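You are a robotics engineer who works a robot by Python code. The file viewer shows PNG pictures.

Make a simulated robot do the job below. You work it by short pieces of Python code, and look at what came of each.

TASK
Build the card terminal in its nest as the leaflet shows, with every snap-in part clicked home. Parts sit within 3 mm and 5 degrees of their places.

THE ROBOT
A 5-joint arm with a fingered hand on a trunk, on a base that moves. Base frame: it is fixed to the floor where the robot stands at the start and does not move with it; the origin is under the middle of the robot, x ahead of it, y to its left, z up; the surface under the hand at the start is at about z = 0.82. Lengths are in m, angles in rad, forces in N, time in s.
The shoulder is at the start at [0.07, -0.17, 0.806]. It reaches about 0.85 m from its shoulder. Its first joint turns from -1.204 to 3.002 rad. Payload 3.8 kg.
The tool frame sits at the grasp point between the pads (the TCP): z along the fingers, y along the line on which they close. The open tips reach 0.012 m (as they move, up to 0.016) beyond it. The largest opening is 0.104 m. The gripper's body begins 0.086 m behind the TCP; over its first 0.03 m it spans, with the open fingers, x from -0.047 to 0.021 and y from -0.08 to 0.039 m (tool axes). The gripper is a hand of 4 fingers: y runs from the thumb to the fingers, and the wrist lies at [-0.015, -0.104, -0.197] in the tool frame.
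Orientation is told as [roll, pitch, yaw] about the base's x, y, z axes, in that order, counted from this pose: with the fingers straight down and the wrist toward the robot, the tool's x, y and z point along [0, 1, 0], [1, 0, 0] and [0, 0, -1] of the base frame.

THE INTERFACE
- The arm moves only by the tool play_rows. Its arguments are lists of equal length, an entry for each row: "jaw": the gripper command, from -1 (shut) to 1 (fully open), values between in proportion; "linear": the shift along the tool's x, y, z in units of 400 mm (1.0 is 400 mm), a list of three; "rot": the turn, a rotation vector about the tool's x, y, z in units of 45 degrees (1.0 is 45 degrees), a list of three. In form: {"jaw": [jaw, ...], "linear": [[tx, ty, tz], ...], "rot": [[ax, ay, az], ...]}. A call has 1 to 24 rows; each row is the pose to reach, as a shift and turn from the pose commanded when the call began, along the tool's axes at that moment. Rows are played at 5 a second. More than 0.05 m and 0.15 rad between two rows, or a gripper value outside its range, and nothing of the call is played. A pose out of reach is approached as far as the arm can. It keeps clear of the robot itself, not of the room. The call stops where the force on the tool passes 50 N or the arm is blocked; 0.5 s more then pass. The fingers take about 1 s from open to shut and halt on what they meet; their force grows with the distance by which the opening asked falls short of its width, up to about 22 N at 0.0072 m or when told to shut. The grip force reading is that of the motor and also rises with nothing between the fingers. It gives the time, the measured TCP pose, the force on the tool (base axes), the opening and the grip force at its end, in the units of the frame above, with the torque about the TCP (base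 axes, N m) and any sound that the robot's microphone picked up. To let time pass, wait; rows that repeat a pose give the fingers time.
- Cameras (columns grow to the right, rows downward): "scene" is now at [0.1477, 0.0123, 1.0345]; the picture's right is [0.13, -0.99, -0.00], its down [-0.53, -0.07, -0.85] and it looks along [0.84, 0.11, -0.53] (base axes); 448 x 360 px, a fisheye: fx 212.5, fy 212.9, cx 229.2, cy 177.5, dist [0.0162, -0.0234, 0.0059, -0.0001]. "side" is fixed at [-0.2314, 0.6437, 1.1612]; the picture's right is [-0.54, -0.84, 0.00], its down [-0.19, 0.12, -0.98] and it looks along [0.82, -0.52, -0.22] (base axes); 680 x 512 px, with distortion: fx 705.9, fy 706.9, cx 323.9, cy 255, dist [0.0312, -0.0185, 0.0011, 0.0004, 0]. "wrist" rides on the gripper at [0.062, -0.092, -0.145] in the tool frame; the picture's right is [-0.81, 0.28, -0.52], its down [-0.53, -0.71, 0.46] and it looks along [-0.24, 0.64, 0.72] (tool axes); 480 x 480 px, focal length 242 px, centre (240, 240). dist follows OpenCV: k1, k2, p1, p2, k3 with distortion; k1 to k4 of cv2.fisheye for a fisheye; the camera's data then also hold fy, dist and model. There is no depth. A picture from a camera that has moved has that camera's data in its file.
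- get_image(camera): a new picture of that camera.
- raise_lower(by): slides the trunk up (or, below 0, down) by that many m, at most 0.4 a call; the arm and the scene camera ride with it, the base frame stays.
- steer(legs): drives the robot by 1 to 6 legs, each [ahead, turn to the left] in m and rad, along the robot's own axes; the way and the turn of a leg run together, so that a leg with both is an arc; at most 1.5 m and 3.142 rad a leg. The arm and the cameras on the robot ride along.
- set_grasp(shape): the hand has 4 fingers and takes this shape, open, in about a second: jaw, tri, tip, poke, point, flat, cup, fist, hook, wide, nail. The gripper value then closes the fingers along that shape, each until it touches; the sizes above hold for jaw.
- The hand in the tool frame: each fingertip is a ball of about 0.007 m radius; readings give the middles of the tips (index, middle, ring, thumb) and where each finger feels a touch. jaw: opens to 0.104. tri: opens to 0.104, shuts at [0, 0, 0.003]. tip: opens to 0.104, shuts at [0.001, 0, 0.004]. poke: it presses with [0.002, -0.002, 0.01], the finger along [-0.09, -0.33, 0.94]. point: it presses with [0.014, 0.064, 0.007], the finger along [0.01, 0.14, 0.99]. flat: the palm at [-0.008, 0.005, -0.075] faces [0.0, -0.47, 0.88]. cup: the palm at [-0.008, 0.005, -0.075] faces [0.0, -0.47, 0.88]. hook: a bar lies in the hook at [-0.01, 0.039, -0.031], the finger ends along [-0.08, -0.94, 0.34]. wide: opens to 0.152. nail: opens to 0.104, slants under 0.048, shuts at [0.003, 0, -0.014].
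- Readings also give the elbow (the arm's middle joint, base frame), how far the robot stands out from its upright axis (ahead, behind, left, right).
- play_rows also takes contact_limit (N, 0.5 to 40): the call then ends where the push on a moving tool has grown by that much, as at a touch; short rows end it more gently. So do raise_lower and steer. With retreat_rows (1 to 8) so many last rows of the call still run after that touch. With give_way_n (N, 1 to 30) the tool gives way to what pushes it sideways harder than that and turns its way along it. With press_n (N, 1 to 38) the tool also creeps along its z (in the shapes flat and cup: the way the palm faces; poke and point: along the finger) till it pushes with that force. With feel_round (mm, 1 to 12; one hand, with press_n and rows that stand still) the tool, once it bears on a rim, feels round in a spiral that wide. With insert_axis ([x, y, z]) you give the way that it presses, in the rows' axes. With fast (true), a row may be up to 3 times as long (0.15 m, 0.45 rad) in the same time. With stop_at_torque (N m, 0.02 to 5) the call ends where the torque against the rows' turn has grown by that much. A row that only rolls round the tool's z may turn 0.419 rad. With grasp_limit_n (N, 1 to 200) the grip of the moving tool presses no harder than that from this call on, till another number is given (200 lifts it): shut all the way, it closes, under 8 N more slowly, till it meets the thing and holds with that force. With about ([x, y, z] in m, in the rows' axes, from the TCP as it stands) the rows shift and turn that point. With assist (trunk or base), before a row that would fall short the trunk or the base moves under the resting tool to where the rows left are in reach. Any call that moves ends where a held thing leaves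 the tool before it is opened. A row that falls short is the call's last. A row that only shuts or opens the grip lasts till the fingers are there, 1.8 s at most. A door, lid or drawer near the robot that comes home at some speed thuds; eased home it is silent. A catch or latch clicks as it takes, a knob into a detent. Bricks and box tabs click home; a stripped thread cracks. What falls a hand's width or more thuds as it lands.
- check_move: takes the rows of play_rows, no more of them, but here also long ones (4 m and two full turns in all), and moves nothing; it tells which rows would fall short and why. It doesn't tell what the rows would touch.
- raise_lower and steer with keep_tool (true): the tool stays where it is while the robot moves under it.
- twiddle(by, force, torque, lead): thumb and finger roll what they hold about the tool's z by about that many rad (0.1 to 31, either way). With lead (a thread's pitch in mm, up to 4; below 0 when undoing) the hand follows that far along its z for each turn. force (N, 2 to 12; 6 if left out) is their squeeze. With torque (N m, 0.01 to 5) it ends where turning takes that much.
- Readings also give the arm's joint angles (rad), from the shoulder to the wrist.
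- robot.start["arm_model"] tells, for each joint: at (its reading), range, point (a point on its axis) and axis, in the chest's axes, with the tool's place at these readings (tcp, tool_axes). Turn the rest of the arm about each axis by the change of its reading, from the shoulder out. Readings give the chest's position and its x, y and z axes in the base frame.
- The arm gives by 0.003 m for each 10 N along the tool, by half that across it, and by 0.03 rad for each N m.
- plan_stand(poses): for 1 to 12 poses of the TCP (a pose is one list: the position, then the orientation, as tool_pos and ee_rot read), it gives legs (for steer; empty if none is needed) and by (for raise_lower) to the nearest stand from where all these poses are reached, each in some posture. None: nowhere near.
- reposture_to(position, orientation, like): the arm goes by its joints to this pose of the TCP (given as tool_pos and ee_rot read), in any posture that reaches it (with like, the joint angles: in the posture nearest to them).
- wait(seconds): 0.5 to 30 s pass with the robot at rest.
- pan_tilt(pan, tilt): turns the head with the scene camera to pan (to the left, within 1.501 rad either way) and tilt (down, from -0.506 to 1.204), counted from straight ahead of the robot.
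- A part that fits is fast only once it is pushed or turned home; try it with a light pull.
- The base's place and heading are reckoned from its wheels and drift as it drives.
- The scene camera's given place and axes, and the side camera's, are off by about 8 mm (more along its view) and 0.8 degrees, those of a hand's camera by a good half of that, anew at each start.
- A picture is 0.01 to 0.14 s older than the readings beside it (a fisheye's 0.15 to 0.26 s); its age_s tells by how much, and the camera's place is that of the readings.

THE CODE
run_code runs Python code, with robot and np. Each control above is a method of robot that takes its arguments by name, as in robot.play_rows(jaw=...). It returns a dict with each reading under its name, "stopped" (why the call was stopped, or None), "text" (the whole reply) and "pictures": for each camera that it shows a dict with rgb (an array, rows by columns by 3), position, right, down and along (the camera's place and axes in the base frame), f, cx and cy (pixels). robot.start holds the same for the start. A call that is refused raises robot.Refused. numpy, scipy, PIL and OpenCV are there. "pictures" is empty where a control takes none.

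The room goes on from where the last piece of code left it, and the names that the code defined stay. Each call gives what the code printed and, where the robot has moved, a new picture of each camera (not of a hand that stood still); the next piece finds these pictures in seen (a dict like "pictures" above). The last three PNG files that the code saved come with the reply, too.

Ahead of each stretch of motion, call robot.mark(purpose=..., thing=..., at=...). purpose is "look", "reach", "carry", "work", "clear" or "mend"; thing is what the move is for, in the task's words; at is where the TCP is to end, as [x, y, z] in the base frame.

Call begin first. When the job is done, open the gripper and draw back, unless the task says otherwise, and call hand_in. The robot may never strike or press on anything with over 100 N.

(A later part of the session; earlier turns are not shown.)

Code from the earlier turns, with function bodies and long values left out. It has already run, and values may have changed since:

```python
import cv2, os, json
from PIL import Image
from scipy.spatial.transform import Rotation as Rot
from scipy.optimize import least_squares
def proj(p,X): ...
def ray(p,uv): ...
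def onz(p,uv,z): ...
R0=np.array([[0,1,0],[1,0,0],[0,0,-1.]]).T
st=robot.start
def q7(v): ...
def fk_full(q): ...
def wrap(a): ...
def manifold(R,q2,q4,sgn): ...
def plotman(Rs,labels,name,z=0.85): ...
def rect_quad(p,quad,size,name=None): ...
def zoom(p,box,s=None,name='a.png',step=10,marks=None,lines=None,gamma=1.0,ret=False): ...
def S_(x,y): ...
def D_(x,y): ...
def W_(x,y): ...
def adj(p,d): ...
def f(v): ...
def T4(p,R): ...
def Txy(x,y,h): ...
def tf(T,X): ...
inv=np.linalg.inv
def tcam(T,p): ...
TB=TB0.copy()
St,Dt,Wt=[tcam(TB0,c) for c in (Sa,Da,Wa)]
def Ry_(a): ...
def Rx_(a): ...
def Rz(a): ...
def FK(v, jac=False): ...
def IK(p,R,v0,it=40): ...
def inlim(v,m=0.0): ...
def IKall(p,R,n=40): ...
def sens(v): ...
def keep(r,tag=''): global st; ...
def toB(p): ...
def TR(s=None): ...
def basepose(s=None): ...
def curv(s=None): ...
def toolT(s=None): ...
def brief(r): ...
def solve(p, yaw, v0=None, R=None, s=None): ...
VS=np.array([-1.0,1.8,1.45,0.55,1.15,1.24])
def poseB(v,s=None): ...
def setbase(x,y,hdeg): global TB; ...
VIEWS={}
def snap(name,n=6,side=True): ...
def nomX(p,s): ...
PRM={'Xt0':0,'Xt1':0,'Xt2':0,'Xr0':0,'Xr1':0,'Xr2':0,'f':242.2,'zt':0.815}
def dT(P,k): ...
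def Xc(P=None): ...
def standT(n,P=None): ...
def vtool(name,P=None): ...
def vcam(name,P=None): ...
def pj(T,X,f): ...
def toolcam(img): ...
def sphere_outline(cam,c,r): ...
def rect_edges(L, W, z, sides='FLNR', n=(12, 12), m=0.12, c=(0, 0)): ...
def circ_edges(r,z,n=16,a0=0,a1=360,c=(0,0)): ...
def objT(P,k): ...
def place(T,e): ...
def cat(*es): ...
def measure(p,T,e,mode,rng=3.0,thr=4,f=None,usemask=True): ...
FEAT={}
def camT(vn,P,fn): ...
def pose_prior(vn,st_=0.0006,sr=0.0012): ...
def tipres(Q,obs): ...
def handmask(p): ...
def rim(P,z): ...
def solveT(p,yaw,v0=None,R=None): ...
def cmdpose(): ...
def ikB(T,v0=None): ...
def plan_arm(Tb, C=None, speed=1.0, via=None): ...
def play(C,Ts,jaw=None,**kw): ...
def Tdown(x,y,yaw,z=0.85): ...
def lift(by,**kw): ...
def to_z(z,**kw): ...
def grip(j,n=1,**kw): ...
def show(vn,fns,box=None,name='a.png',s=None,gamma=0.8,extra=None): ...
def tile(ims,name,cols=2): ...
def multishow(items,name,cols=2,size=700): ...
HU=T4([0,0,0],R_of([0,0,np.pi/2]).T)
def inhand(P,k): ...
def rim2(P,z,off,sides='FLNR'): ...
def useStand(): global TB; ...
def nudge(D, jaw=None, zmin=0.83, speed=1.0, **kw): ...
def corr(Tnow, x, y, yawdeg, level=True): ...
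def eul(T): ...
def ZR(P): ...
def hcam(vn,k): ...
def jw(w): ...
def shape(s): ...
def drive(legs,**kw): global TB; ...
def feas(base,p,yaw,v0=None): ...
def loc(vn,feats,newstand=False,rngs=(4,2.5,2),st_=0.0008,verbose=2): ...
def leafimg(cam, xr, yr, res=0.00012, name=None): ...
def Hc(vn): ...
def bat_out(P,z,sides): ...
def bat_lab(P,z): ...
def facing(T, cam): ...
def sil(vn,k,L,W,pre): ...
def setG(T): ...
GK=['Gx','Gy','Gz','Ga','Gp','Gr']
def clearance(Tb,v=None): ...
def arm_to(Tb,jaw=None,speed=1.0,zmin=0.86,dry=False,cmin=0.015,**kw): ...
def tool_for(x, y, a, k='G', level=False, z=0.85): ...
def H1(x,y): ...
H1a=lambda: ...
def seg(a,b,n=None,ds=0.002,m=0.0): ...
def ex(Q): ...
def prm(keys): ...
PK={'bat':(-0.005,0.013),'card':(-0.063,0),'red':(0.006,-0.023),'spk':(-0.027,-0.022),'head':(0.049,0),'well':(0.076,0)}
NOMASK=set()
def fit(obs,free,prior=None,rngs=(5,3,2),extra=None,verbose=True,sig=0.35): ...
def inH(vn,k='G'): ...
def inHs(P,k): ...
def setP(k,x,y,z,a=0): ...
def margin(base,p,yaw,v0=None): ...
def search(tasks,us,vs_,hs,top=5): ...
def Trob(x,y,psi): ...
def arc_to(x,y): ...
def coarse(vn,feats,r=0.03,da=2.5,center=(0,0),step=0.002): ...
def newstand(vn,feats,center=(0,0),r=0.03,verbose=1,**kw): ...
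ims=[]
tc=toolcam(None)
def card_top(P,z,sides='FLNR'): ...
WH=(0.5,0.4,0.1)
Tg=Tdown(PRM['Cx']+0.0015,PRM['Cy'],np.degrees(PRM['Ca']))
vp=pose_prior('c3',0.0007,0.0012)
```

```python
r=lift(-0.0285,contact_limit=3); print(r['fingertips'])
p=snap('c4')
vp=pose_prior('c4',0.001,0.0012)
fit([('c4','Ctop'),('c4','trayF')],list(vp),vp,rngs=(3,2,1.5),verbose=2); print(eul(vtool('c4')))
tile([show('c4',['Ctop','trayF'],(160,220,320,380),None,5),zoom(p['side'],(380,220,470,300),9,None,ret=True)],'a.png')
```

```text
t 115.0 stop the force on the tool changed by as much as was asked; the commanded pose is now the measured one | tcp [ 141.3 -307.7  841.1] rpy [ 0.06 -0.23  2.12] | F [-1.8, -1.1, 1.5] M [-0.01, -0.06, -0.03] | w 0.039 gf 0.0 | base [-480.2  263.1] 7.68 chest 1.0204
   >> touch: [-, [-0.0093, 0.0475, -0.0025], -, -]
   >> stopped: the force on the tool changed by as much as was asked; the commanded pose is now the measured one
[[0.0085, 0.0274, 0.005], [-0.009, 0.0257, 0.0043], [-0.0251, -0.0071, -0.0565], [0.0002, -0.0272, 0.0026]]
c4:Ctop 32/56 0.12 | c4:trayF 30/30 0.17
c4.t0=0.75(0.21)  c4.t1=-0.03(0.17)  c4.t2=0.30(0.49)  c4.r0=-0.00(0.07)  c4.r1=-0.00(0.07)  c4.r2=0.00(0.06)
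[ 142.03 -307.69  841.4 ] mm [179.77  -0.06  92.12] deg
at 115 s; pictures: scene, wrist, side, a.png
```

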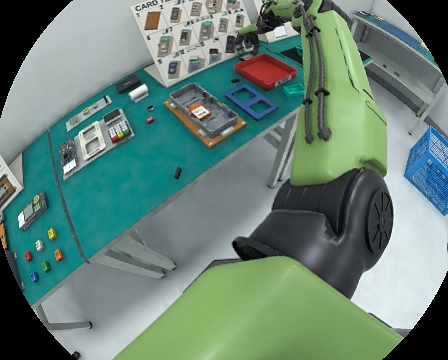

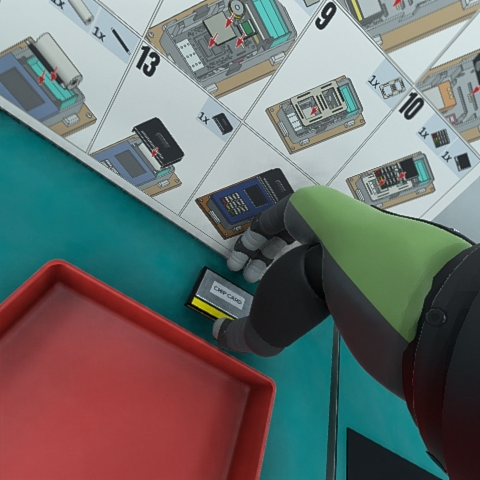

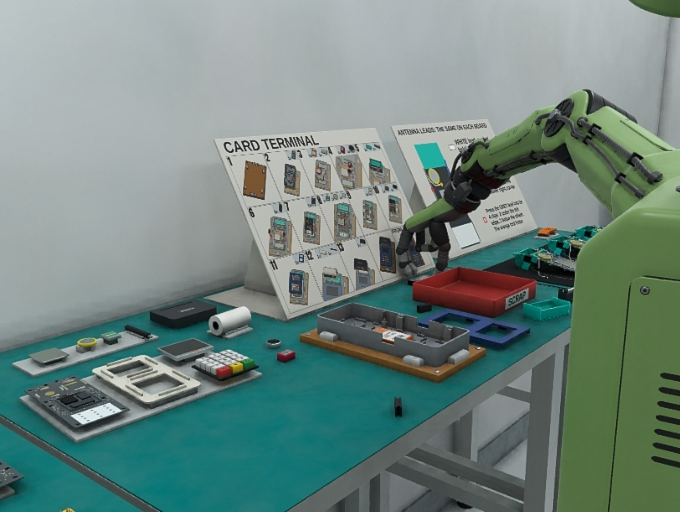

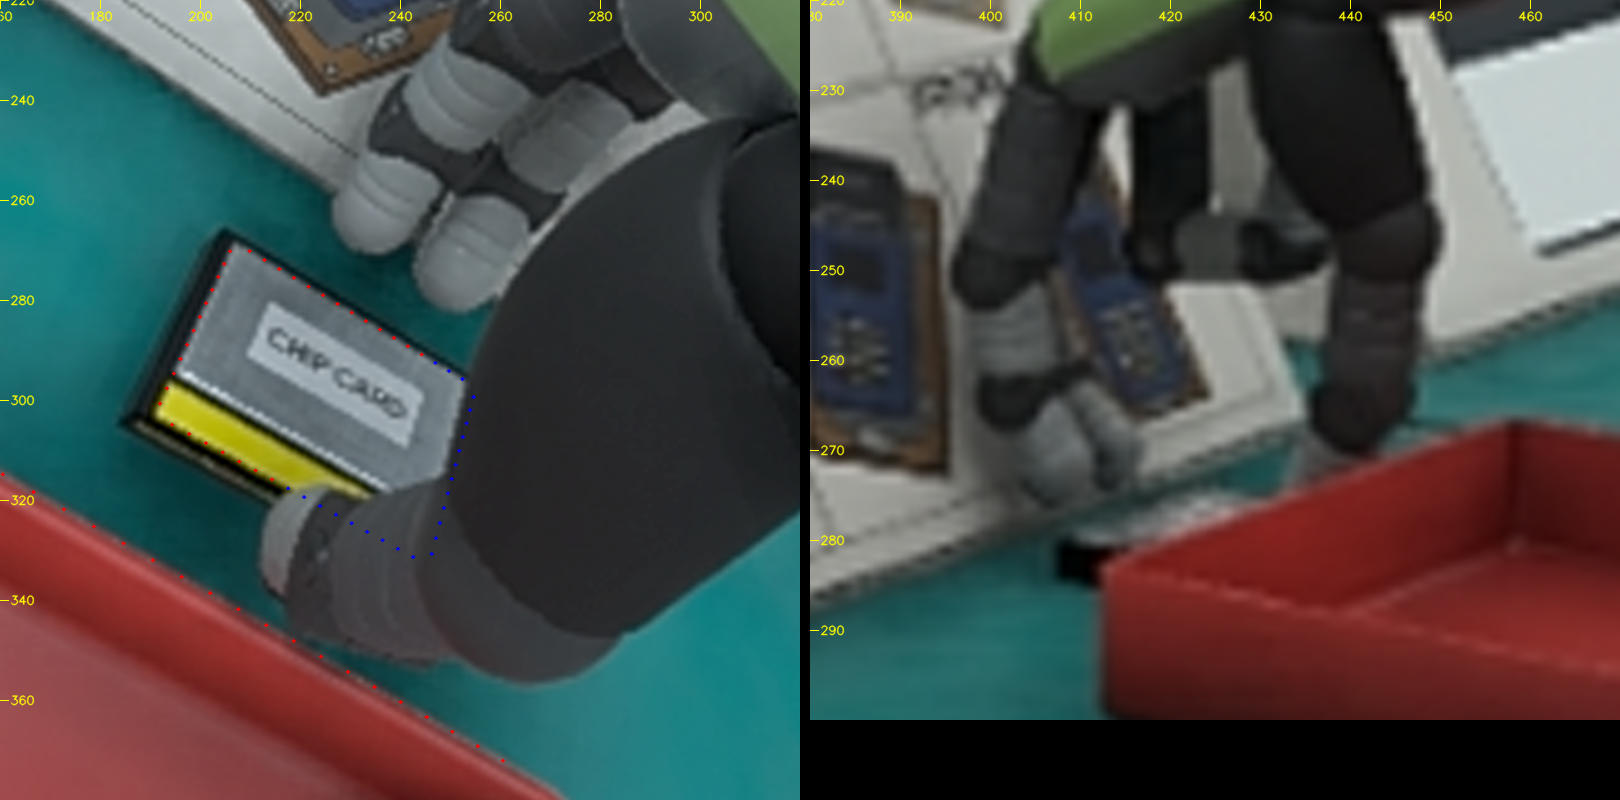

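```python
def rot_about(R,p): return T4(np.array(p)-R@np.array(p),R)
def try_nudge(D):
    C=cmdpose(); Tb=D@TB@C; vc=ikB(C); vt=ikB(inv(TB)@Tb,vc); vt2=vt.copy(); vt2[5]=vc[5]
    print('manifold dz %.1f mm'%((vc[5]-vt[5])*1000),'implied chest',round(vc[5],4),'actual',curv()[5],vc.round(2))
    A=inv(C)@inv(TB)@Tb
    print(robot.check_move(jaw=[0],linear=[(A[:3,3]/0.4).tolist()],rot=[(Rot.from_matrix(A[:3,:3]).as_rotvec()/(np.pi/4)).tolist()])['text'].split('\n')[0])
Tc=vtool('c4'); tipc=tf(Tc,[0,0,0.0035])
for th in (0,2,3):
    D=T4([-0.0024,0.0,0],np.eye(3))@rot_about(Ry_(-np.radians(th)),tipc); try_nudge(D)
print(inv(FK(curv(),True)[2])[5])
```

```text
manifold dz -8.4 mm implied chest 1.0143 actual 1.0204 [-0.96  2.15  0.7   0.81  2.22  1.01]
every row is in reach
manifold dz -13.3 mm implied chest 1.0143 actual 1.0204 [-0.96  2.15  0.7   0.81  2.22  1.01]
every row is in reach
manifold dz -14.9 mm implied chest 1.0143 actual 1.0204 [-0.96  2.15  0.7   0.81  2.22  1.01]
every row is in reach
[-2.9852  3.0293  1.     -0.8021 -0.0659 -0.5161]
at 115 s; pictures: scene, wrist, side
```

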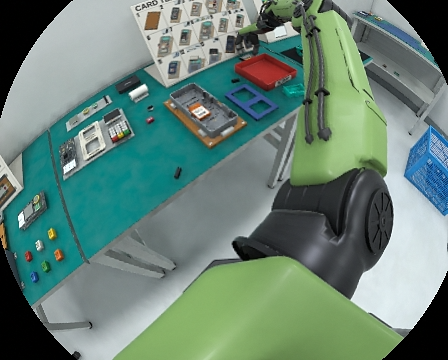

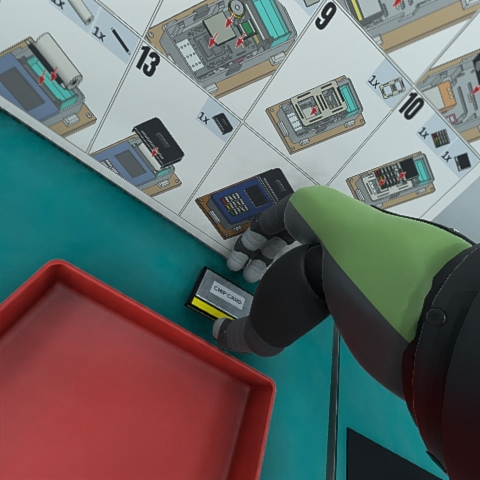

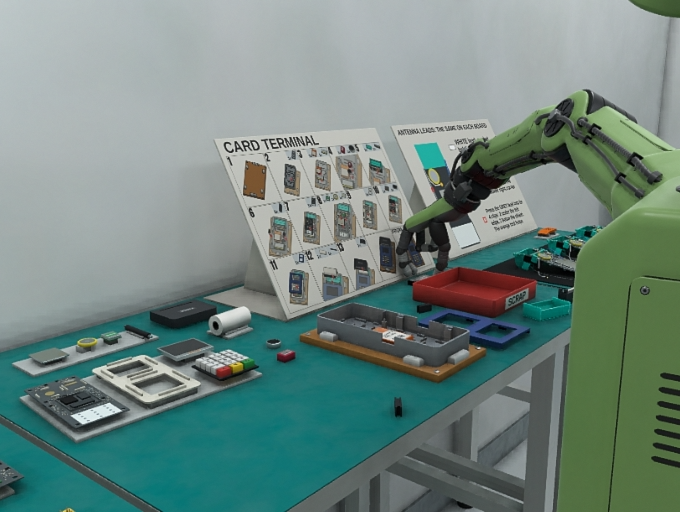

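```python
def nudge(D,jaw=None,zmin=0.83,speed=1.0,n=None,dry=False,**kw):
    C=cmdpose(); Tb=D@TB@C; vc=ikB(C); vt=ikB(inv(TB)@Tb,vc); assert inlim(np.r_[vt[:5],1.0],-0.03),vt
    vt[5]=vc[5]
    d=np.linalg.norm(poseB(vt)[:3,3]-C[:3,3]); n=n or max(1,int(np.ceil(d/(0.02*speed))),int(np.ceil(Rot.from_matrix(D[:3,:3]).magnitude()/0.1)))
    Ts=[poseB(vc+(vt-vc)*(i+1)/n) for i in range(n)]
    print('nudge mm',(((TB@Ts[-1])[:3,3]-(TB@C)[:3,3])*1000).round(2),'chest off %.1f'%((vc[5]-curv()[5])*1000))
    if dry: return Ts[-1][2,3]-C[2,3]
    assert min(T[2,3] for T in Ts)>zmin
    r=play(C,Ts,jaw,**kw); brief(r); return r
D=T4([-0.0024,-0.0028,0],np.eye(3))@rot_about(Ry_(-np.radians(2)),tipc)
r=nudge(D,jaw=jw(0.035),n=3,contact_limit=3); print(r['fingertips'])
p=snap('c5')
vp=pose_prior('c5',0.001,0.0012)
fit([('c5','Ctop'),('c5','trayF')],list(vp),vp,rngs=(3,2,1.5),verbose=2); print(eul(vtool('c5')))
show('c5',['Ctop','trayF'],(160,220,320,380),'a.png',5);
```

```text
nudge mm [-2.51 -2.8  -6.91] chest off -6.1
t 116.3 stop stopped in row 3: the force on the tool changed by as much as was asked; the commanded pose now lies on the row's line, as far along as the tool got | tcp [ 139.7 -309.5  836.9] rpy [ 0.06 -1.66  1.95] | F [-0.9, -1.5, 0.8] M [0.01, -0.01, 0.05] | w 0.034 gf 0.1 | base [-480.1  263.1] 7.68 chest 1.0203
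   >> touch: [-, [-0.0084, 0.046, -0.0022], -, -]
   >> joints allow a turn about the tool's z of: [0.0, 0.0]
   >> stopped in row 3: the force on the tool changed by as much as was asked; the commanded pose now lies on the row's line, as far along as the tool got
[[0.0096, 0.025, 0.0033], [-0.0094, 0.0248, 0.0025], [-0.025, -0.0065, -0.0551], [0.0002, -0.0272, 0.0026]]
c5:Ctop 34/56 0.17 | c5:trayF 0/30 0.00
c5.t0=-1.29(0.43)  c5.t1=0.32(0.20)  c5.t2=-0.67(0.67)  c5.r0=0.00(0.07)  c5.r1=-0.00(0.07)  c5.r2=-0.00(0.07)
[ 138.44 -309.13  836.23] mm [178.34  -0.06  91.95] deg
at 116 s; pictures: scene, wrist, side, a.png
```

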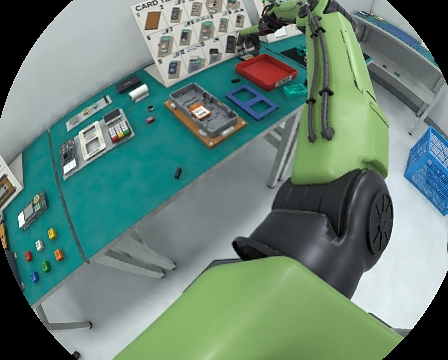

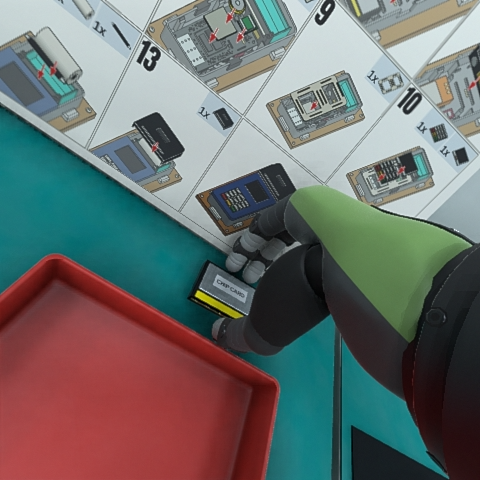

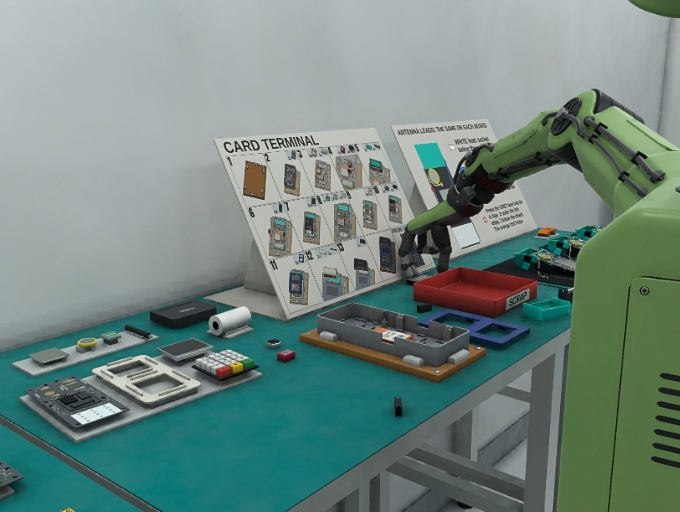

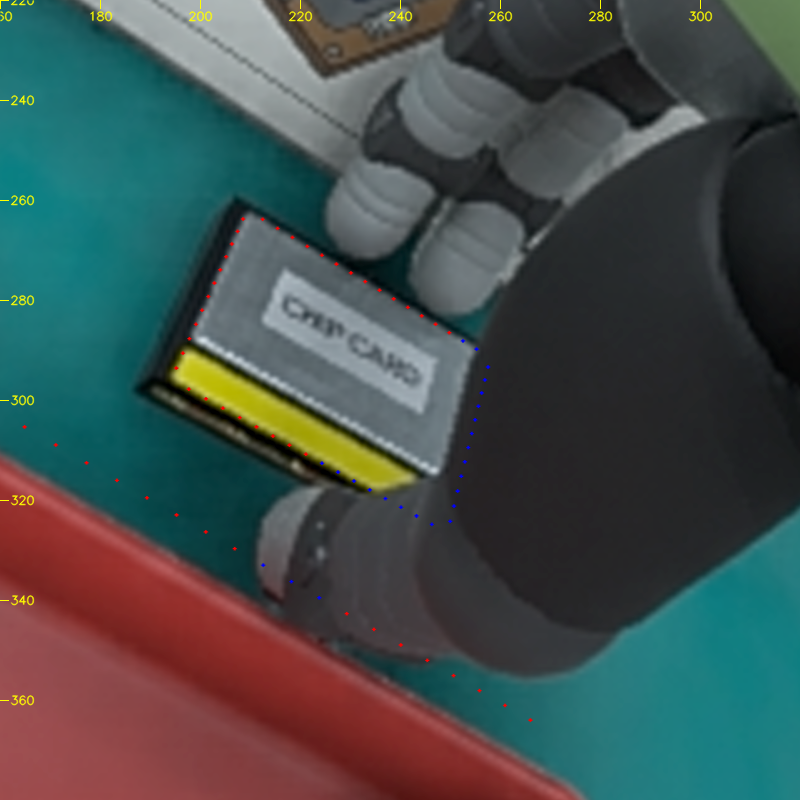

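```python
Tc=vtool('c5'); tipc=tf(Tc,[0,0,0.0035])
def with_dz(D0,dz,Dk):
    # add as much of the free motion Dk(a) as gives the wanted height change
    C=cmdpose(); vc=ikB(C)
    def f(a):
        Tb=Dk(a)@D0@TB@C; vt=ikB(inv(TB)@Tb,vc); return vc[5]-vt[5]+Tb[2,3]-C[2,3]-dz
    from scipy.optimize import newton
    a=newton(f,0.0,x1=1e-3); print('free amount',a); return Dk(a)@D0
D=with_dz(T4([-0.004,0,0],np.eye(3)),-0.005,lambda a:rot_about(Rz(a),tipc))
r=nudge(D,n=3,contact_limit=3.5); print(r['fingertips'])
p=snap('c6')
FEAT['leafB2']=(lambda P:seg((0.1767,-0.16,0.8252),(0.1765,-0.30,0.8252),30),(0.6,0.2,0.2),20)
vp=pose_prior('c6',0.001,0.0012)
fit([('c6','leafB2')],list(vp),vp,rngs=(3,2),verbose=2); print(eul(vtool('c6')))
fit([('c6','Ctop')],['Cx','Cy','Ca'],rngs=(4,2))
show('c6',['Ctop','trayF','leafB2'],(160,220,320,380),'a.png',5);
```

```text
free amount 0.015513174926405287
nudge mm [-3.99 -0.03 -5.  ] chest off -6.7
t 117.4 stop None | tcp [ 137.4 -307.5  832.7] rpy [-0.17 -1.26  2.98] | F [0.4, -0.5, 2.1] M [0.01, 0.07, 0.03] | w 0.0355 gf 0.1 | base [-480.1  263.1] 7.68 chest 1.0204
   >> touch: [-, -, -, [0.0045, -0.0281, 0.0118]]
   >> joints allow a turn about the tool's z of: [0.0, 0.0]
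[[0.0091, 0.0238, 0.0044], [-0.0094, 0.0248, 0.0025], [-0.025, -0.0065, -0.0551], [-0.0001, -0.0246, 0.0016]]
c6:leafB2 27/30 0.05
c6.t0=-0.68(0.66)  c6.t1=0.00(1.00)  c6.t2=-0.59(0.76)  c6.r0=0.00(0.07)  c6.r1=0.00(0.07)  c6.r2=-0.00(0.06)
[ 136.75 -307.53  832.11] mm [178.74   0.17  92.97] deg
c6:Ctop 24/56 0.09
Cx=137.27(0.20)  Cy=-305.59(0.13)  Ca=3.34(0.67)
at 117 s; pictures: scene, wrist, side, a.png
```

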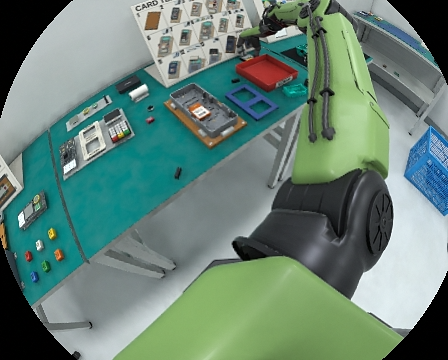

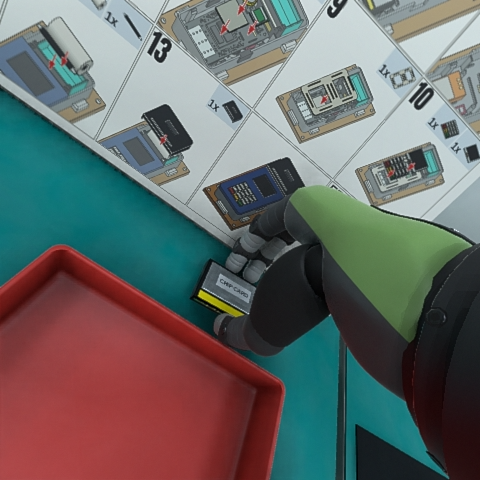

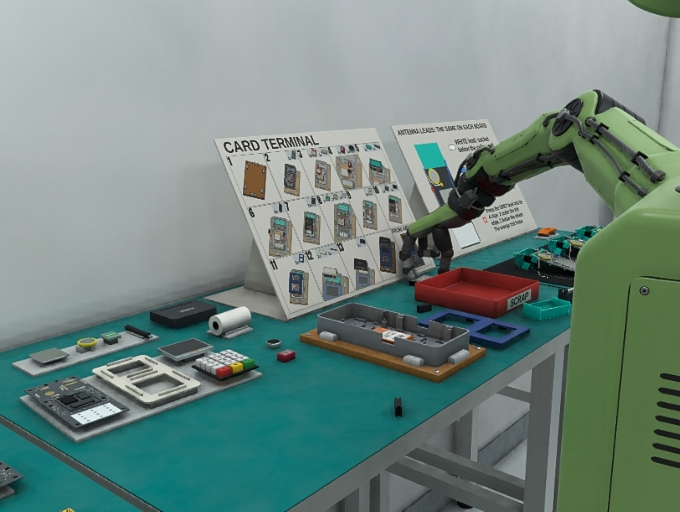

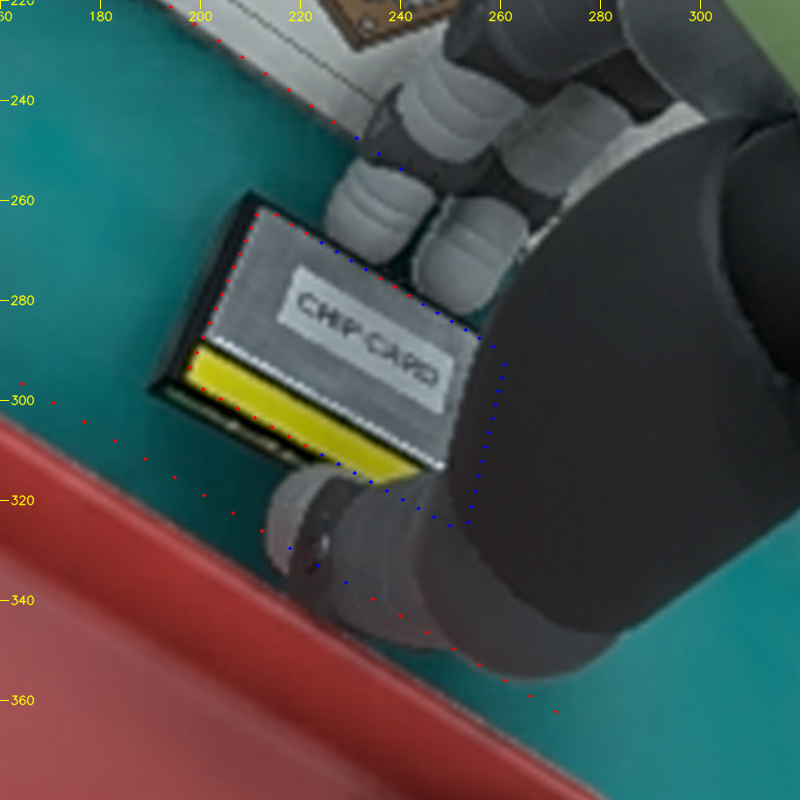

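```python
grip(-1,grasp_limit_n=7)
p=snap('c7',side=False)
robot.mark(purpose='carry',thing='card reader',at=toB([-0.063,0,0.856]).tolist())
lift(0.05)
p=snap('c8'); print(st['fingertips'])
T=inv(HU)@inv(vtool('c6'))@objT(PRM,'C')@T4([0,0,PRM['zt']+PRM['CH']],np.eye(3)); print(eul(T)); setG(T)
FEAT['GCtop']=(lambda P:place(inhand(P,'G'),card_top(P,0)),WH,25,'tool')
FEAT['GCfar']=(lambda P:place(inhand(P,'G'),seg((P['CtL']/2,-0.012,0),(P['CtL']/2,0.022,0),10)),WH,15,'tool'); NOMASK.add('GCfar')
gp={'Gz':(T[2,3],0.001),'Gp':(T[0,2],0.04),'Gr':(-T[1,2],0.04)}
for v in ['c7','c8']: fit([(v,'GCtop'),(v,'GCfar')],GK,gp,rngs=(4,2,1.5))
tile([show('c8',['GCtop','GCfar'],(170,230,300,360),None,6),zoom(p['side'],(380,190,470,280),8,None,ret=True)],'a.png')
```

```text
t 118.5 stop None | tcp [ 136.8 -307.8  833.2] rpy [ 0.06 -1.32  3.04] | F [-0.3, 0.3, 3.0] M [0.01, 0.09, -0.01] | w 0.0287 gf 6.7 | base [-480.2  263.1] 7.68 chest 1.0204
   >> mean force: [0.33, 0.17, 3.29]
   >> touch: [[0.0093, 0.0161, 0.0041], [-0.0085, 0.0159, 0.0038], -, [0.0023, -0.021, 0.006]]
   >> joints allow a turn about the tool's z of: [0.0, 0.0]
   tips [[0.0091, 0.0207, 0.0035], [-0.0083, 0.0214, 0.0041], [-0.0251, -0.0073, -0.0602], [0.0002, -0.0238, 0.0034]]
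t 119.7 stop None | tcp [ 137.6 -309.7  880.1] rpy [ 0.   -1.55  2.98] | F [0.0, -0.7, 0.4] M [-0.01, -0.04, 0.02] | w 0.0282 gf 6.7 | base [-480.1  263.1] 7.68 chest 1.0707
   >> touch: [[0.0087, 0.0163, 0.0045], [-0.0087, 0.0161, 0.0038], -, [0.0006, -0.018, 0.0037]]
[[0.0091, 0.0207, 0.0035], [-0.0087, 0.0208, 0.0043], [-0.0263, -0.0029, -0.0653], [0.0002, -0.0238, 0.0034]]
[-1.93  0.52 -4.6 ] mm [ 0.18  1.26 90.36] deg
c7:GCtop 23/56 0.16 | c7:GCfar 9/10 0.24
Gx=-2.03(0.30)  Gy=-1.51(0.57)  Gz=-4.64(0.97)  Ga=89.99(0.76)  Gp=0.88(0.88)  Gr=0.12(1.41)
c8:GCtop 21/56 0.07 | c8:GCfar 9/10 0.14
Gx=-1.71(0.29)  Gy=-1.72(0.57)  Gz=-4.71(0.97)  Ga=90.24(0.74)  Gp=1.22(0.88)  Gr=-0.87(1.38)
at 120 s; pictures: scene, wrist, side, a.png
```

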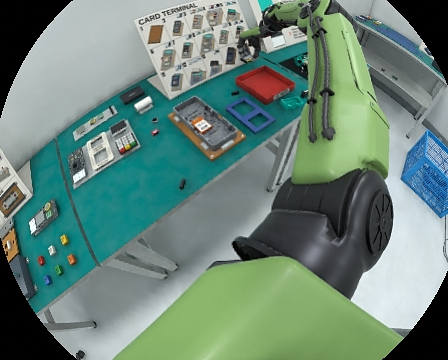

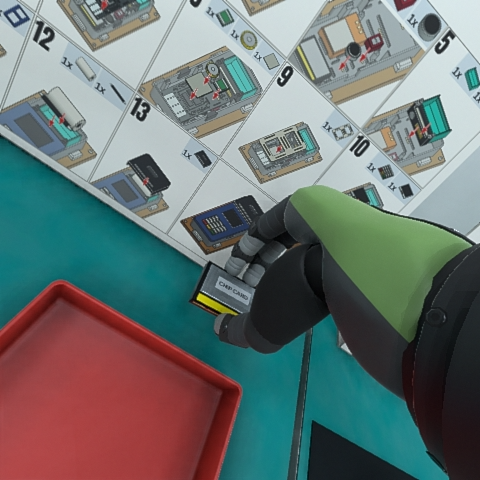

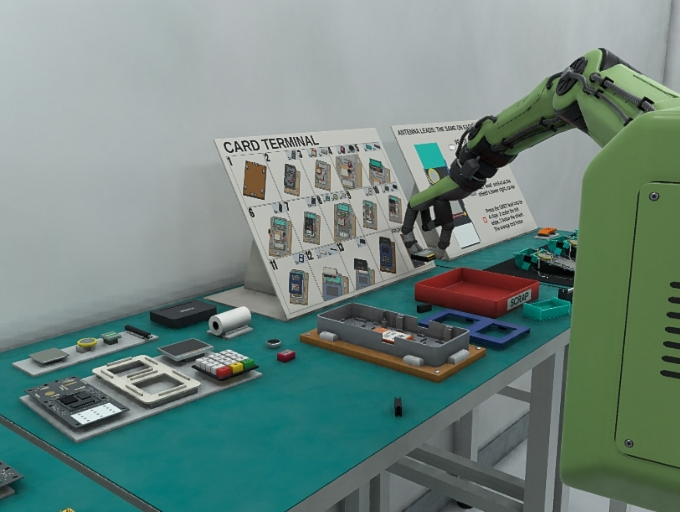

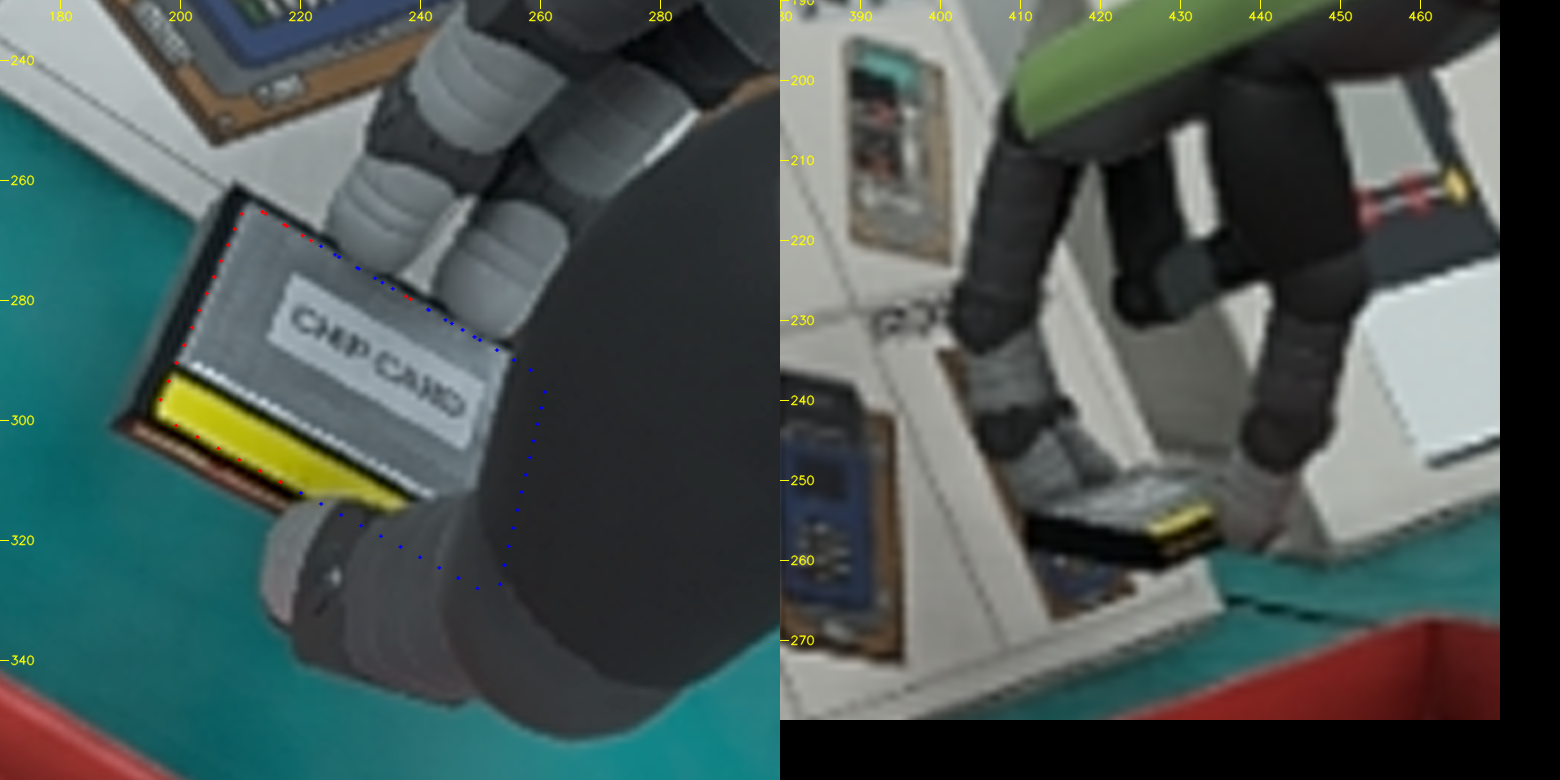

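```python
Tt=tool_for(*H1(*PK['card']),H1a(),z=0.85)
v=ikB(inv(TB)@Tt,VS); print(v,sens(v))
lift(v[5]+0.040-curv()[5])
arm_to(Tt,speed=0.9,zmin=0.885)
p=snap('c9'); print(st['fingertips'])
# virtual pinhole for the side camera, aimed at the nest
FS=968.8
_d=np.array([0.0,0.0,0.85])-Dt['position']; _d/=np.linalg.norm(_d); _r=np.cross(_d,[0,0,1]); _r/=np.linalg.norm(_r); TS0=T4(Dt['position'],np.stack([_r,np.cross(_d,_r),_d],1))
_uv=np.stack(np.meshgrid(np.arange(480),np.arange(480)),-1); _X=np.concatenate([(_uv-239.5)/FS,np.ones((480,480,1))],-1)@TS0[:3,:3].T+TS0[:3,3]
_Dt=dict(Dt); SMAP=proj(_Dt,_X).astype(np.float32)
def sideview(vn,img=None):
    img=VIEWS[vn]['side']['rgb'] if img is None else img
    VIEWS[vn+'s']={'rgb':cv2.remap(img,SMAP[...,0],SMAP[...,1],cv2.INTER_CUBIC),'side_of':vn,'mask':np.zeros((480,480),np.uint8)}; return vn+'s'
def Tside(P): D=dT(P,'D'); return T4(TS0[:3,3]+D[:3,3],D[:3,:3]@TS0[:3,:3])
def camT(vn,P,fn):
    so=VIEWS[vn].get('side_of'); tool=FEAT[fn][3:]==('tool',)
    if so: return inv(vtool(so,P))@Tside(P) if tool else Tside(P)
    return Xc(P) if tool else vtool(vn,P)@Xc(P)
def vf(vn,P): return FS if 'side_of' in VIEWS[vn] else P['f']
def fit(obs,free,prior=None,rngs=(5,3,2),extra=None,verbose=True,sig=0.35):
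    prior=prior or {}; P=dict(PRM); free=list(dict.fromkeys(free))
    for k in free: P.setdefault(k,0.0)
    for rng in rngs:
        M=[]
        for vn,fn in obs:
            F=FEAT[fn]; tg,n,ok=measure(VIEWS[vn],camT(vn,P,fn),F[0](P),F[1],rng,F[2]*(0.5 if 'side_of' in VIEWS[vn] else 1),vf(vn,P),fn not in NOMASK); M.append((vn,fn,tg[ok],n[ok],ok))
        def res(x,split=False):
            Q=dict(P); Q.update(zip(free,x)); cT={}; cE={}; r=[]
            for vn,fn,tg,n,ok in M:
                kk=(vn,FEAT[fn][3:])
                if kk not in cT: cT[kk]=camT(vn,Q,fn)
                if fn not in cE: cE[fn]=FEAT[fn][0](Q)[0]
                r.append(((pj(cT[kk],cE[fn][ok],vf(vn,Q))-tg)*n).sum(1))
            if split: return r
            r=np.concatenate(r)/sig; r=np.sign(r)*np.sqrt(2*np.log1p(r*r/2))*0.6
            pr=[(Q[k]-m)/s_ for k,(m,s_) in prior.items()]
            return np.r_[r,pr,extra(Q) if extra else []]
        s=least_squares(res,[P[k] for k in free],x_scale=[100 if k=='f' else 1 for k in free],max_nfev=25)
        P.update(zip(free,s.x))
    PRM.update({k:P[k] for k in free})
    sd=np.sqrt(np.diag(np.linalg.pinv(s.jac.T@s.jac)))
    if verbose:
        print(' | '.join('%s:%s %d/%d %.2f'%(m[0],m[1],len(r),len(m[4]),np.sqrt(np.mean(r**2)) if len(r) else 0) for m,r in zip(M,res(s.x,True))))
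        def sh(k,v): return np.degrees(v) if (k[-1] in 'ahpr' or k[-2:] in('r0','r1','r2')) else (v if k=='f' else v*1000)
        print('  '.join('%s=%.2f(%.2f)'%(k,sh(k,P[k]),sh(k,e)) for k,e in zip(free,sd) if verbose==2 or '.' not in k))
    return M
def show(vn,fns,box=None,name='a.png',s=None,gamma=0.8,extra=None):
    p=VIEWS[vn]; pts=[pj(camT(vn,PRM,fn),FEAT[fn][0](PRM)[0],vf(vn,PRM)) for fn in fns]; A=np.vstack(pts) if pts else np.zeros((0,2))
    if box is None: box=np.clip(np.r_[A.min(0)-15,A.max(0)+15],0,480).astype(int)
    x0,y0,x1,y1=box; s=s or min(1100/(x1-x0),800/(y1-y0),10)
    o=zoom(p,box,s,None,20,gamma=gamma,ret=True,lines=extra); hm=handmask(p)
    for q in A:
        if np.abs(q).max()>2000: continue
        c=(q-[x0,y0])*s; ii=np.clip(q.round().astype(int),0,479)
        cv2.circle(o,(int(c[0]*16),int(c[1]*16)),20,(255,0,0) if hm[ii[1],ii[0]]==0 else (0,0,255),-1,cv2.LINE_AA,4)
    if name: Image.fromarray(o).save(name)
    return o
sideview('c3'); sideview('c9')
FEAT['nNt']=(lambda P:rect_edges(P['NL'],P['NW'],P['Nz'],'N',(30,20),0.03),(0.4,0.5,0.1),8)
FEAT['nNb']=(lambda P:rect_edges(P['NL'],P['NW'],P['zt'],'N',(30,20),0.03),(0.5,-0.2,-0.6),8)
PRM.update({'Dt2':0.0045})
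tile([show('c3s',['rim1','nLt','nLb','nNt','nNb','edge','sNL','sNR','sFL'],(100,170,400,380),None,3.5),show('c9',['rim1i','nL','nR','sNL','sFL','pH','pW','pC'],(80,140,380,400),None,2.8)],'a.png',1)
```

```text
[-0.9726  2.03    2.3298 -0.8552  2.1468  1.2218] dq/dxy 5.9 dq/dyaw 1.8 dh/dx -0.18 dh/dy -0.59 dh/dyaw -0.00
t 122.4 stop None | tcp [ 137.  -309.3 1071.1] rpy [ 0.   -1.55  2.98] | F [-0.1, 0.8, 1.5] M [0.0, -0.02, -0.02] | w 0.0282 gf 7.1 | base [-480.2  263. ] 7.68 chest 1.2629
   >> touch: [[0.0087, 0.0154, 0.0032], [-0.0094, 0.0165, 0.0041], -, [0.0004, -0.0175, 0.0041]]
rows 15 z min 0.8828 end 0.8947 v [-0.97  2.03  2.33 -0.86  2.15  1.26] clear 0.065 leaflet
Traceback (most recent call last):
  File "code59", line 5, in <module>
    arm_to(Tt,speed=0.9,zmin=0.885)
    ~~~~~~^^^^^^^^^^^^^^^^^^^^^^^^^
  File "code39", line 19, in arm_to
    assert min(zs)>zmin,('too low',min(zs)); assert cl[0]>cmin,cl
           ^^^^^^^^^^^^
AssertionError: ('too low', np.float64(0.882756450823425))
at 122 s; pictures: scene, wrist, side
```

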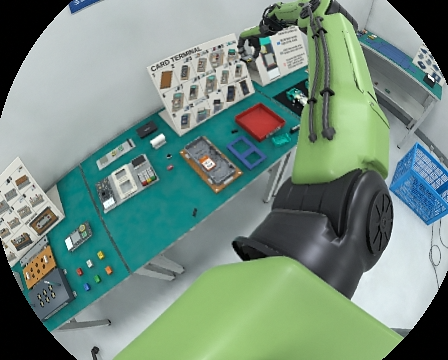

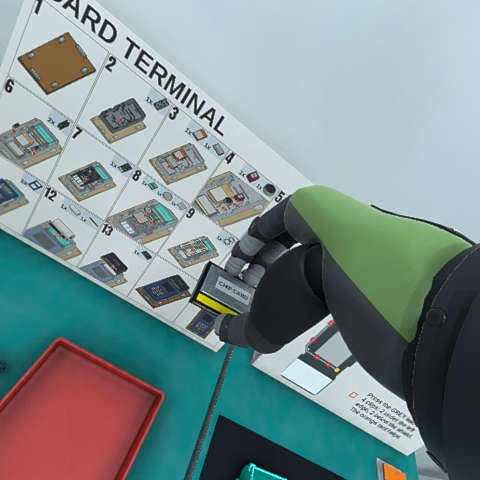

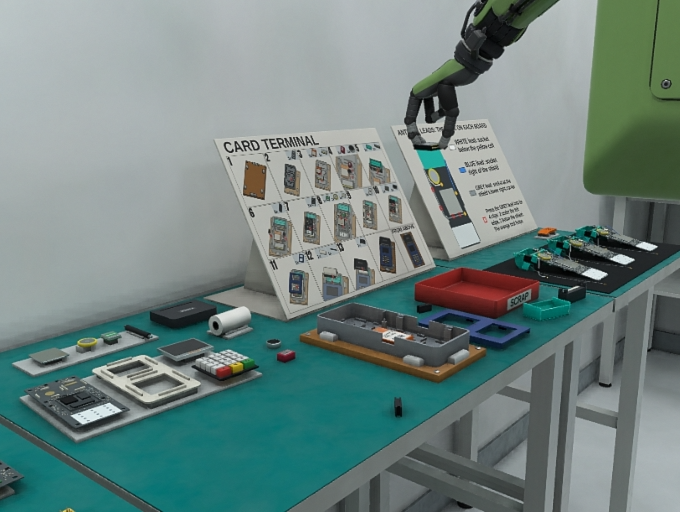

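```python
arm_to(Tt,speed=0.8,zmin=0.878)
p=snap('c9'); print(st['fingertips'])
FS=968.8
_d=np.array([0.0,0.0,0.85])-Dt['position']; _d/=np.linalg.norm(_d); _r=np.cross(_d,[0,0,1]); _r/=np.linalg.norm(_r); TS0=T4(Dt['position'],np.stack([_r,np.cross(_d,_r),_d],1))
_uv=np.stack(np.meshgrid(np.arange(480),np.arange(480)),-1); _X=np.concatenate([(_uv-239.5)/FS,np.ones((480,480,1))],-1)@TS0[:3,:3].T+TS0[:3,3]
_Dt=dict(Dt); SMAP=proj(_Dt,_X).astype(np.float32)
def sideview(vn,img=None):
    img=VIEWS[vn]['side']['rgb'] if img is None else img
    VIEWS[vn+'s']={'rgb':cv2.remap(img,SMAP[...,0],SMAP[...,1],cv2.INTER_CUBIC),'side_of':vn,'mask':np.zeros((480,480),np.uint8)}; return vn+'s'
def Tside(P): D=dT(P,'D'); return T4(TS0[:3,3]+D[:3,3],D[:3,:3]@TS0[:3,:3])
def camT(vn,P,fn):
    so=VIEWS[vn].get('side_of'); tool=FEAT[fn][3:]==('tool',)
    if so: return inv(vtool(so,P))@Tside(P) if tool else Tside(P)
    return Xc(P) if tool else vtool(vn,P)@Xc(P)
def vf(vn,P): return FS if 'side_of' in VIEWS[vn] else P['f']
def fit(obs,free,prior=None,rngs=(5,3,2),extra=None,verbose=True,sig=0.35):
    prior=prior or {}; P=dict(PRM); free=list(dict.fromkeys(free))
    for k in free: P.setdefault(k,0.0)
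    for rng in rngs:
        M=[]
        for vn,fn in obs:
            F=FEAT[fn]; tg,n,ok=measure(VIEWS[vn],camT(vn,P,fn),F[0](P),F[1],rng,F[2]*(0.5 if 'side_of' in VIEWS[vn] else 1),vf(vn,P),fn not in NOMASK); M.append((vn,fn,tg[ok],n[ok],ok))
        def res(x,split=False):
            Q=dict(P); Q.update(zip(free,x)); cT={}; cE={}; r=[]
            for vn,fn,tg,n,ok in M:
                kk=(vn,FEAT[fn][3:])
                if kk not in cT: cT[kk]=camT(vn,Q,fn)
                if fn not in cE: cE[fn]=FEAT[fn][0](Q)[0]
                r.append(((pj(cT[kk],cE[fn][ok],vf(vn,Q))-tg)*n).sum(1))
            if split: return r
            r=np.concatenate(r)/sig; r=np.sign(r)*np.sqrt(2*np.log1p(r*r/2))*0.6
            pr=[(Q[k]-m)/s_ for k,(m,s_) in prior.items()]
            return np.r_[r,pr,extra(Q) if extra else []]
        s=least_squares(res,[P[k] for k in free],x_scale=[100 if k=='f' else 1 for k in free],max_nfev=25)
        P.update(zip(free,s.x))
    PRM.update({k:P[k] for k in free})
    sd=np.sqrt(np.diag(np.linalg.pinv(s.jac.T@s.jac)))
    if verbose:
        print(' | '.join('%s:%s %d/%d %.2f'%(m[0],m[1],len(r),len(m[4]),np.sqrt(np.mean(r**2)) if len(r) else 0) for m,r in zip(M,res(s.x,True))))
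        def sh(k,v): return np.degrees(v) if (k[-1] in 'ahpr' or k[-2:] in('r0','r1','r2')) else (v if k=='f' else v*1000)
        print('  '.join('%s=%.2f(%.2f)'%(k,sh(k,P[k]),sh(k,e)) for k,e in zip(free,sd) if verbose==2 or '.' not in k))
    return M
def show(vn,fns,box=None,name='a.png',s=None,gamma=0.8,extra=None):
    p=VIEWS[vn]; pts=[pj(camT(vn,PRM,fn),FEAT[fn][0](PRM)[0],vf(vn,PRM)) for fn in fns]; A=np.vstack(pts) if pts else np.zeros((0,2))
    if box is None: box=np.clip(np.r_[A.min(0)-15,A.max(0)+15],0,480).astype(int)
    x0,y0,x1,y1=box; s=s or min(1100/(x1-x0),800/(y1-y0),10)
    o=zoom(p,box,s,None,20,gamma=gamma,ret=True,lines=extra); hm=handmask(p)
    for q in A:
        if np.abs(q).max()>2000: continue
        c=(q-[x0,y0])*s; ii=np.clip(q.round().astype(int),0,479)
        cv2.circle(o,(int(c[0]*16),int(c[1]*16)),20,(255,0,0) if hm[ii[1],ii[0]]==0 else (0,0,255),-1,cv2.LINE_AA,4)
    if name: Image.fromarray(o).save(name)
    return o
sideview('c8'); sideview('c9')
FEAT['nNt']=(lambda P:rect_edges(P['NL'],P['NW'],P['Nz'],'N',(30,20),0.03),(0.4,0.5,0.1),8)
FEAT['nNb']=(lambda P:rect_edges(P['NL'],P['NW'],P['zt'],'N',(30,20),0.03),(0.5,-0.2,-0.6),8)
PRM.update({'Dt2':0.0045})
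DK=['Dt0','Dt1','Dt2','Dr0','Dr1','Dr2']; dp={k:(PRM.get(k,0),0.005 if 't' in k else 0.006) for k in DK}
fit([('c8s',f) for f in ['rim1','nLt','nLb','nNt','nNb','sNL','sNR','sFL']],DK,dp,rngs=(5,3,2,1.5))
loc('c9',['rim1i','nL','sNL','sFL','nNl','pH','pW','edge'],st_=0.0012)
fit([('c9','GCtop'),('c9','GCfar')],GK,gp,rngs=(3,2,1.5)); TP=inH('c9')
FEAT['GCb']=(lambda P:place(inhand(P,'G'),rect_edges(0.034,0.054,-P['CH'],'LN',(10,12),0.08)),(-.33,-.33,-.33),15,'tool')
show('c9s',['rim1','nLt','nLb','nNt','nNb','sNL','sNR','sFL','GCtop','GCb'],(100,150,400,340),'a.png',4.5); show('c9',['rim1i','GCtop'],(130,180,330,380),'b.png',4);
```

```text
rows 17 z min 0.8825 end 0.8947 v [-0.97  2.03  2.33 -0.86  2.15  1.26] clear 0.065 leaflet
t 124.7 stop None | tcp [  85.2 -157.5  913.7] rpy [ 0.06 -0.4   0.97] | F [-0.2, -0.3, -1.1] M [-0.01, -0.03, -0.01] | w 0.0282 gf 6.5 | base [-480.2  263.1] 7.68 chest 1.2629
   >> touch: [[0.0087, 0.0163, 0.0033], [-0.0094, 0.0165, 0.0045], -, [0.0002, -0.0178, 0.004]]
   >> out of reach, approached as far as the arm can: row 9 (row 9: the arm can't take that pose from this posture; short by 0.012 m and 0.0 rad)
   >> joints allow a turn about the tool's z of: [0.0, 0.0]
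[[0.0091, 0.0207, 0.0035], [-0.0087, 0.0208, 0.0043], [-0.0263, -0.0029, -0.0653], [0.0002, -0.0238, 0.0034]]
c8s:rim1 83/86 0.38 | c8s:nLt 30/30 0.34 | c8s:nLb 30/30 0.16 | c8s:nNt 20/20 0.29 | c8s:nNb 20/20 0.23 | c8s:sNL 9/10 0.45 | c8s:sNR 9/10 0.42 | c8s:sFL 8/10 0.59
Dt0=-0.33(1.70)  Dt1=-5.27(1.79)  Dt2=4.28(1.67)  Dr0=0.25(0.09)  Dr1=-0.31(0.07)  Dr2=0.06(0.13)
c9:rim1i 29/78 0.17 | c9:nL 0/30 0.00 | c9:sNL 0/10 0.00 | c9:sFL 0/10 0.00 | c9:nNl 0/8 0.00 | c9:pH 3/10 0.28 | c9:pW 10/10 0.26 | c9:edge 0/60 0.00
c9.t0=0.94(0.44)  c9.t1=0.55(0.27)  c9.t2=-0.64(0.85)  c9.r0=-0.01(0.08)  c9.r1=-0.00(0.08)  c9.r2=-0.05(0.08)
c9:GCtop 23/56 0.07 | c9:GCfar 9/10 0.18
Gx=-1.71(0.30)  Gy=-1.78(0.56)  Gz=-4.62(0.97)  Ga=90.17(0.73)  Gp=0.54(0.89)  Gr=-0.60(1.39)
part in housing frame [  84.76 -154.79   78.96] mm [-0.55  0.14  1.4 ] deg
at 125 s; pictures: scene, wrist, side, a.png, b.png
```

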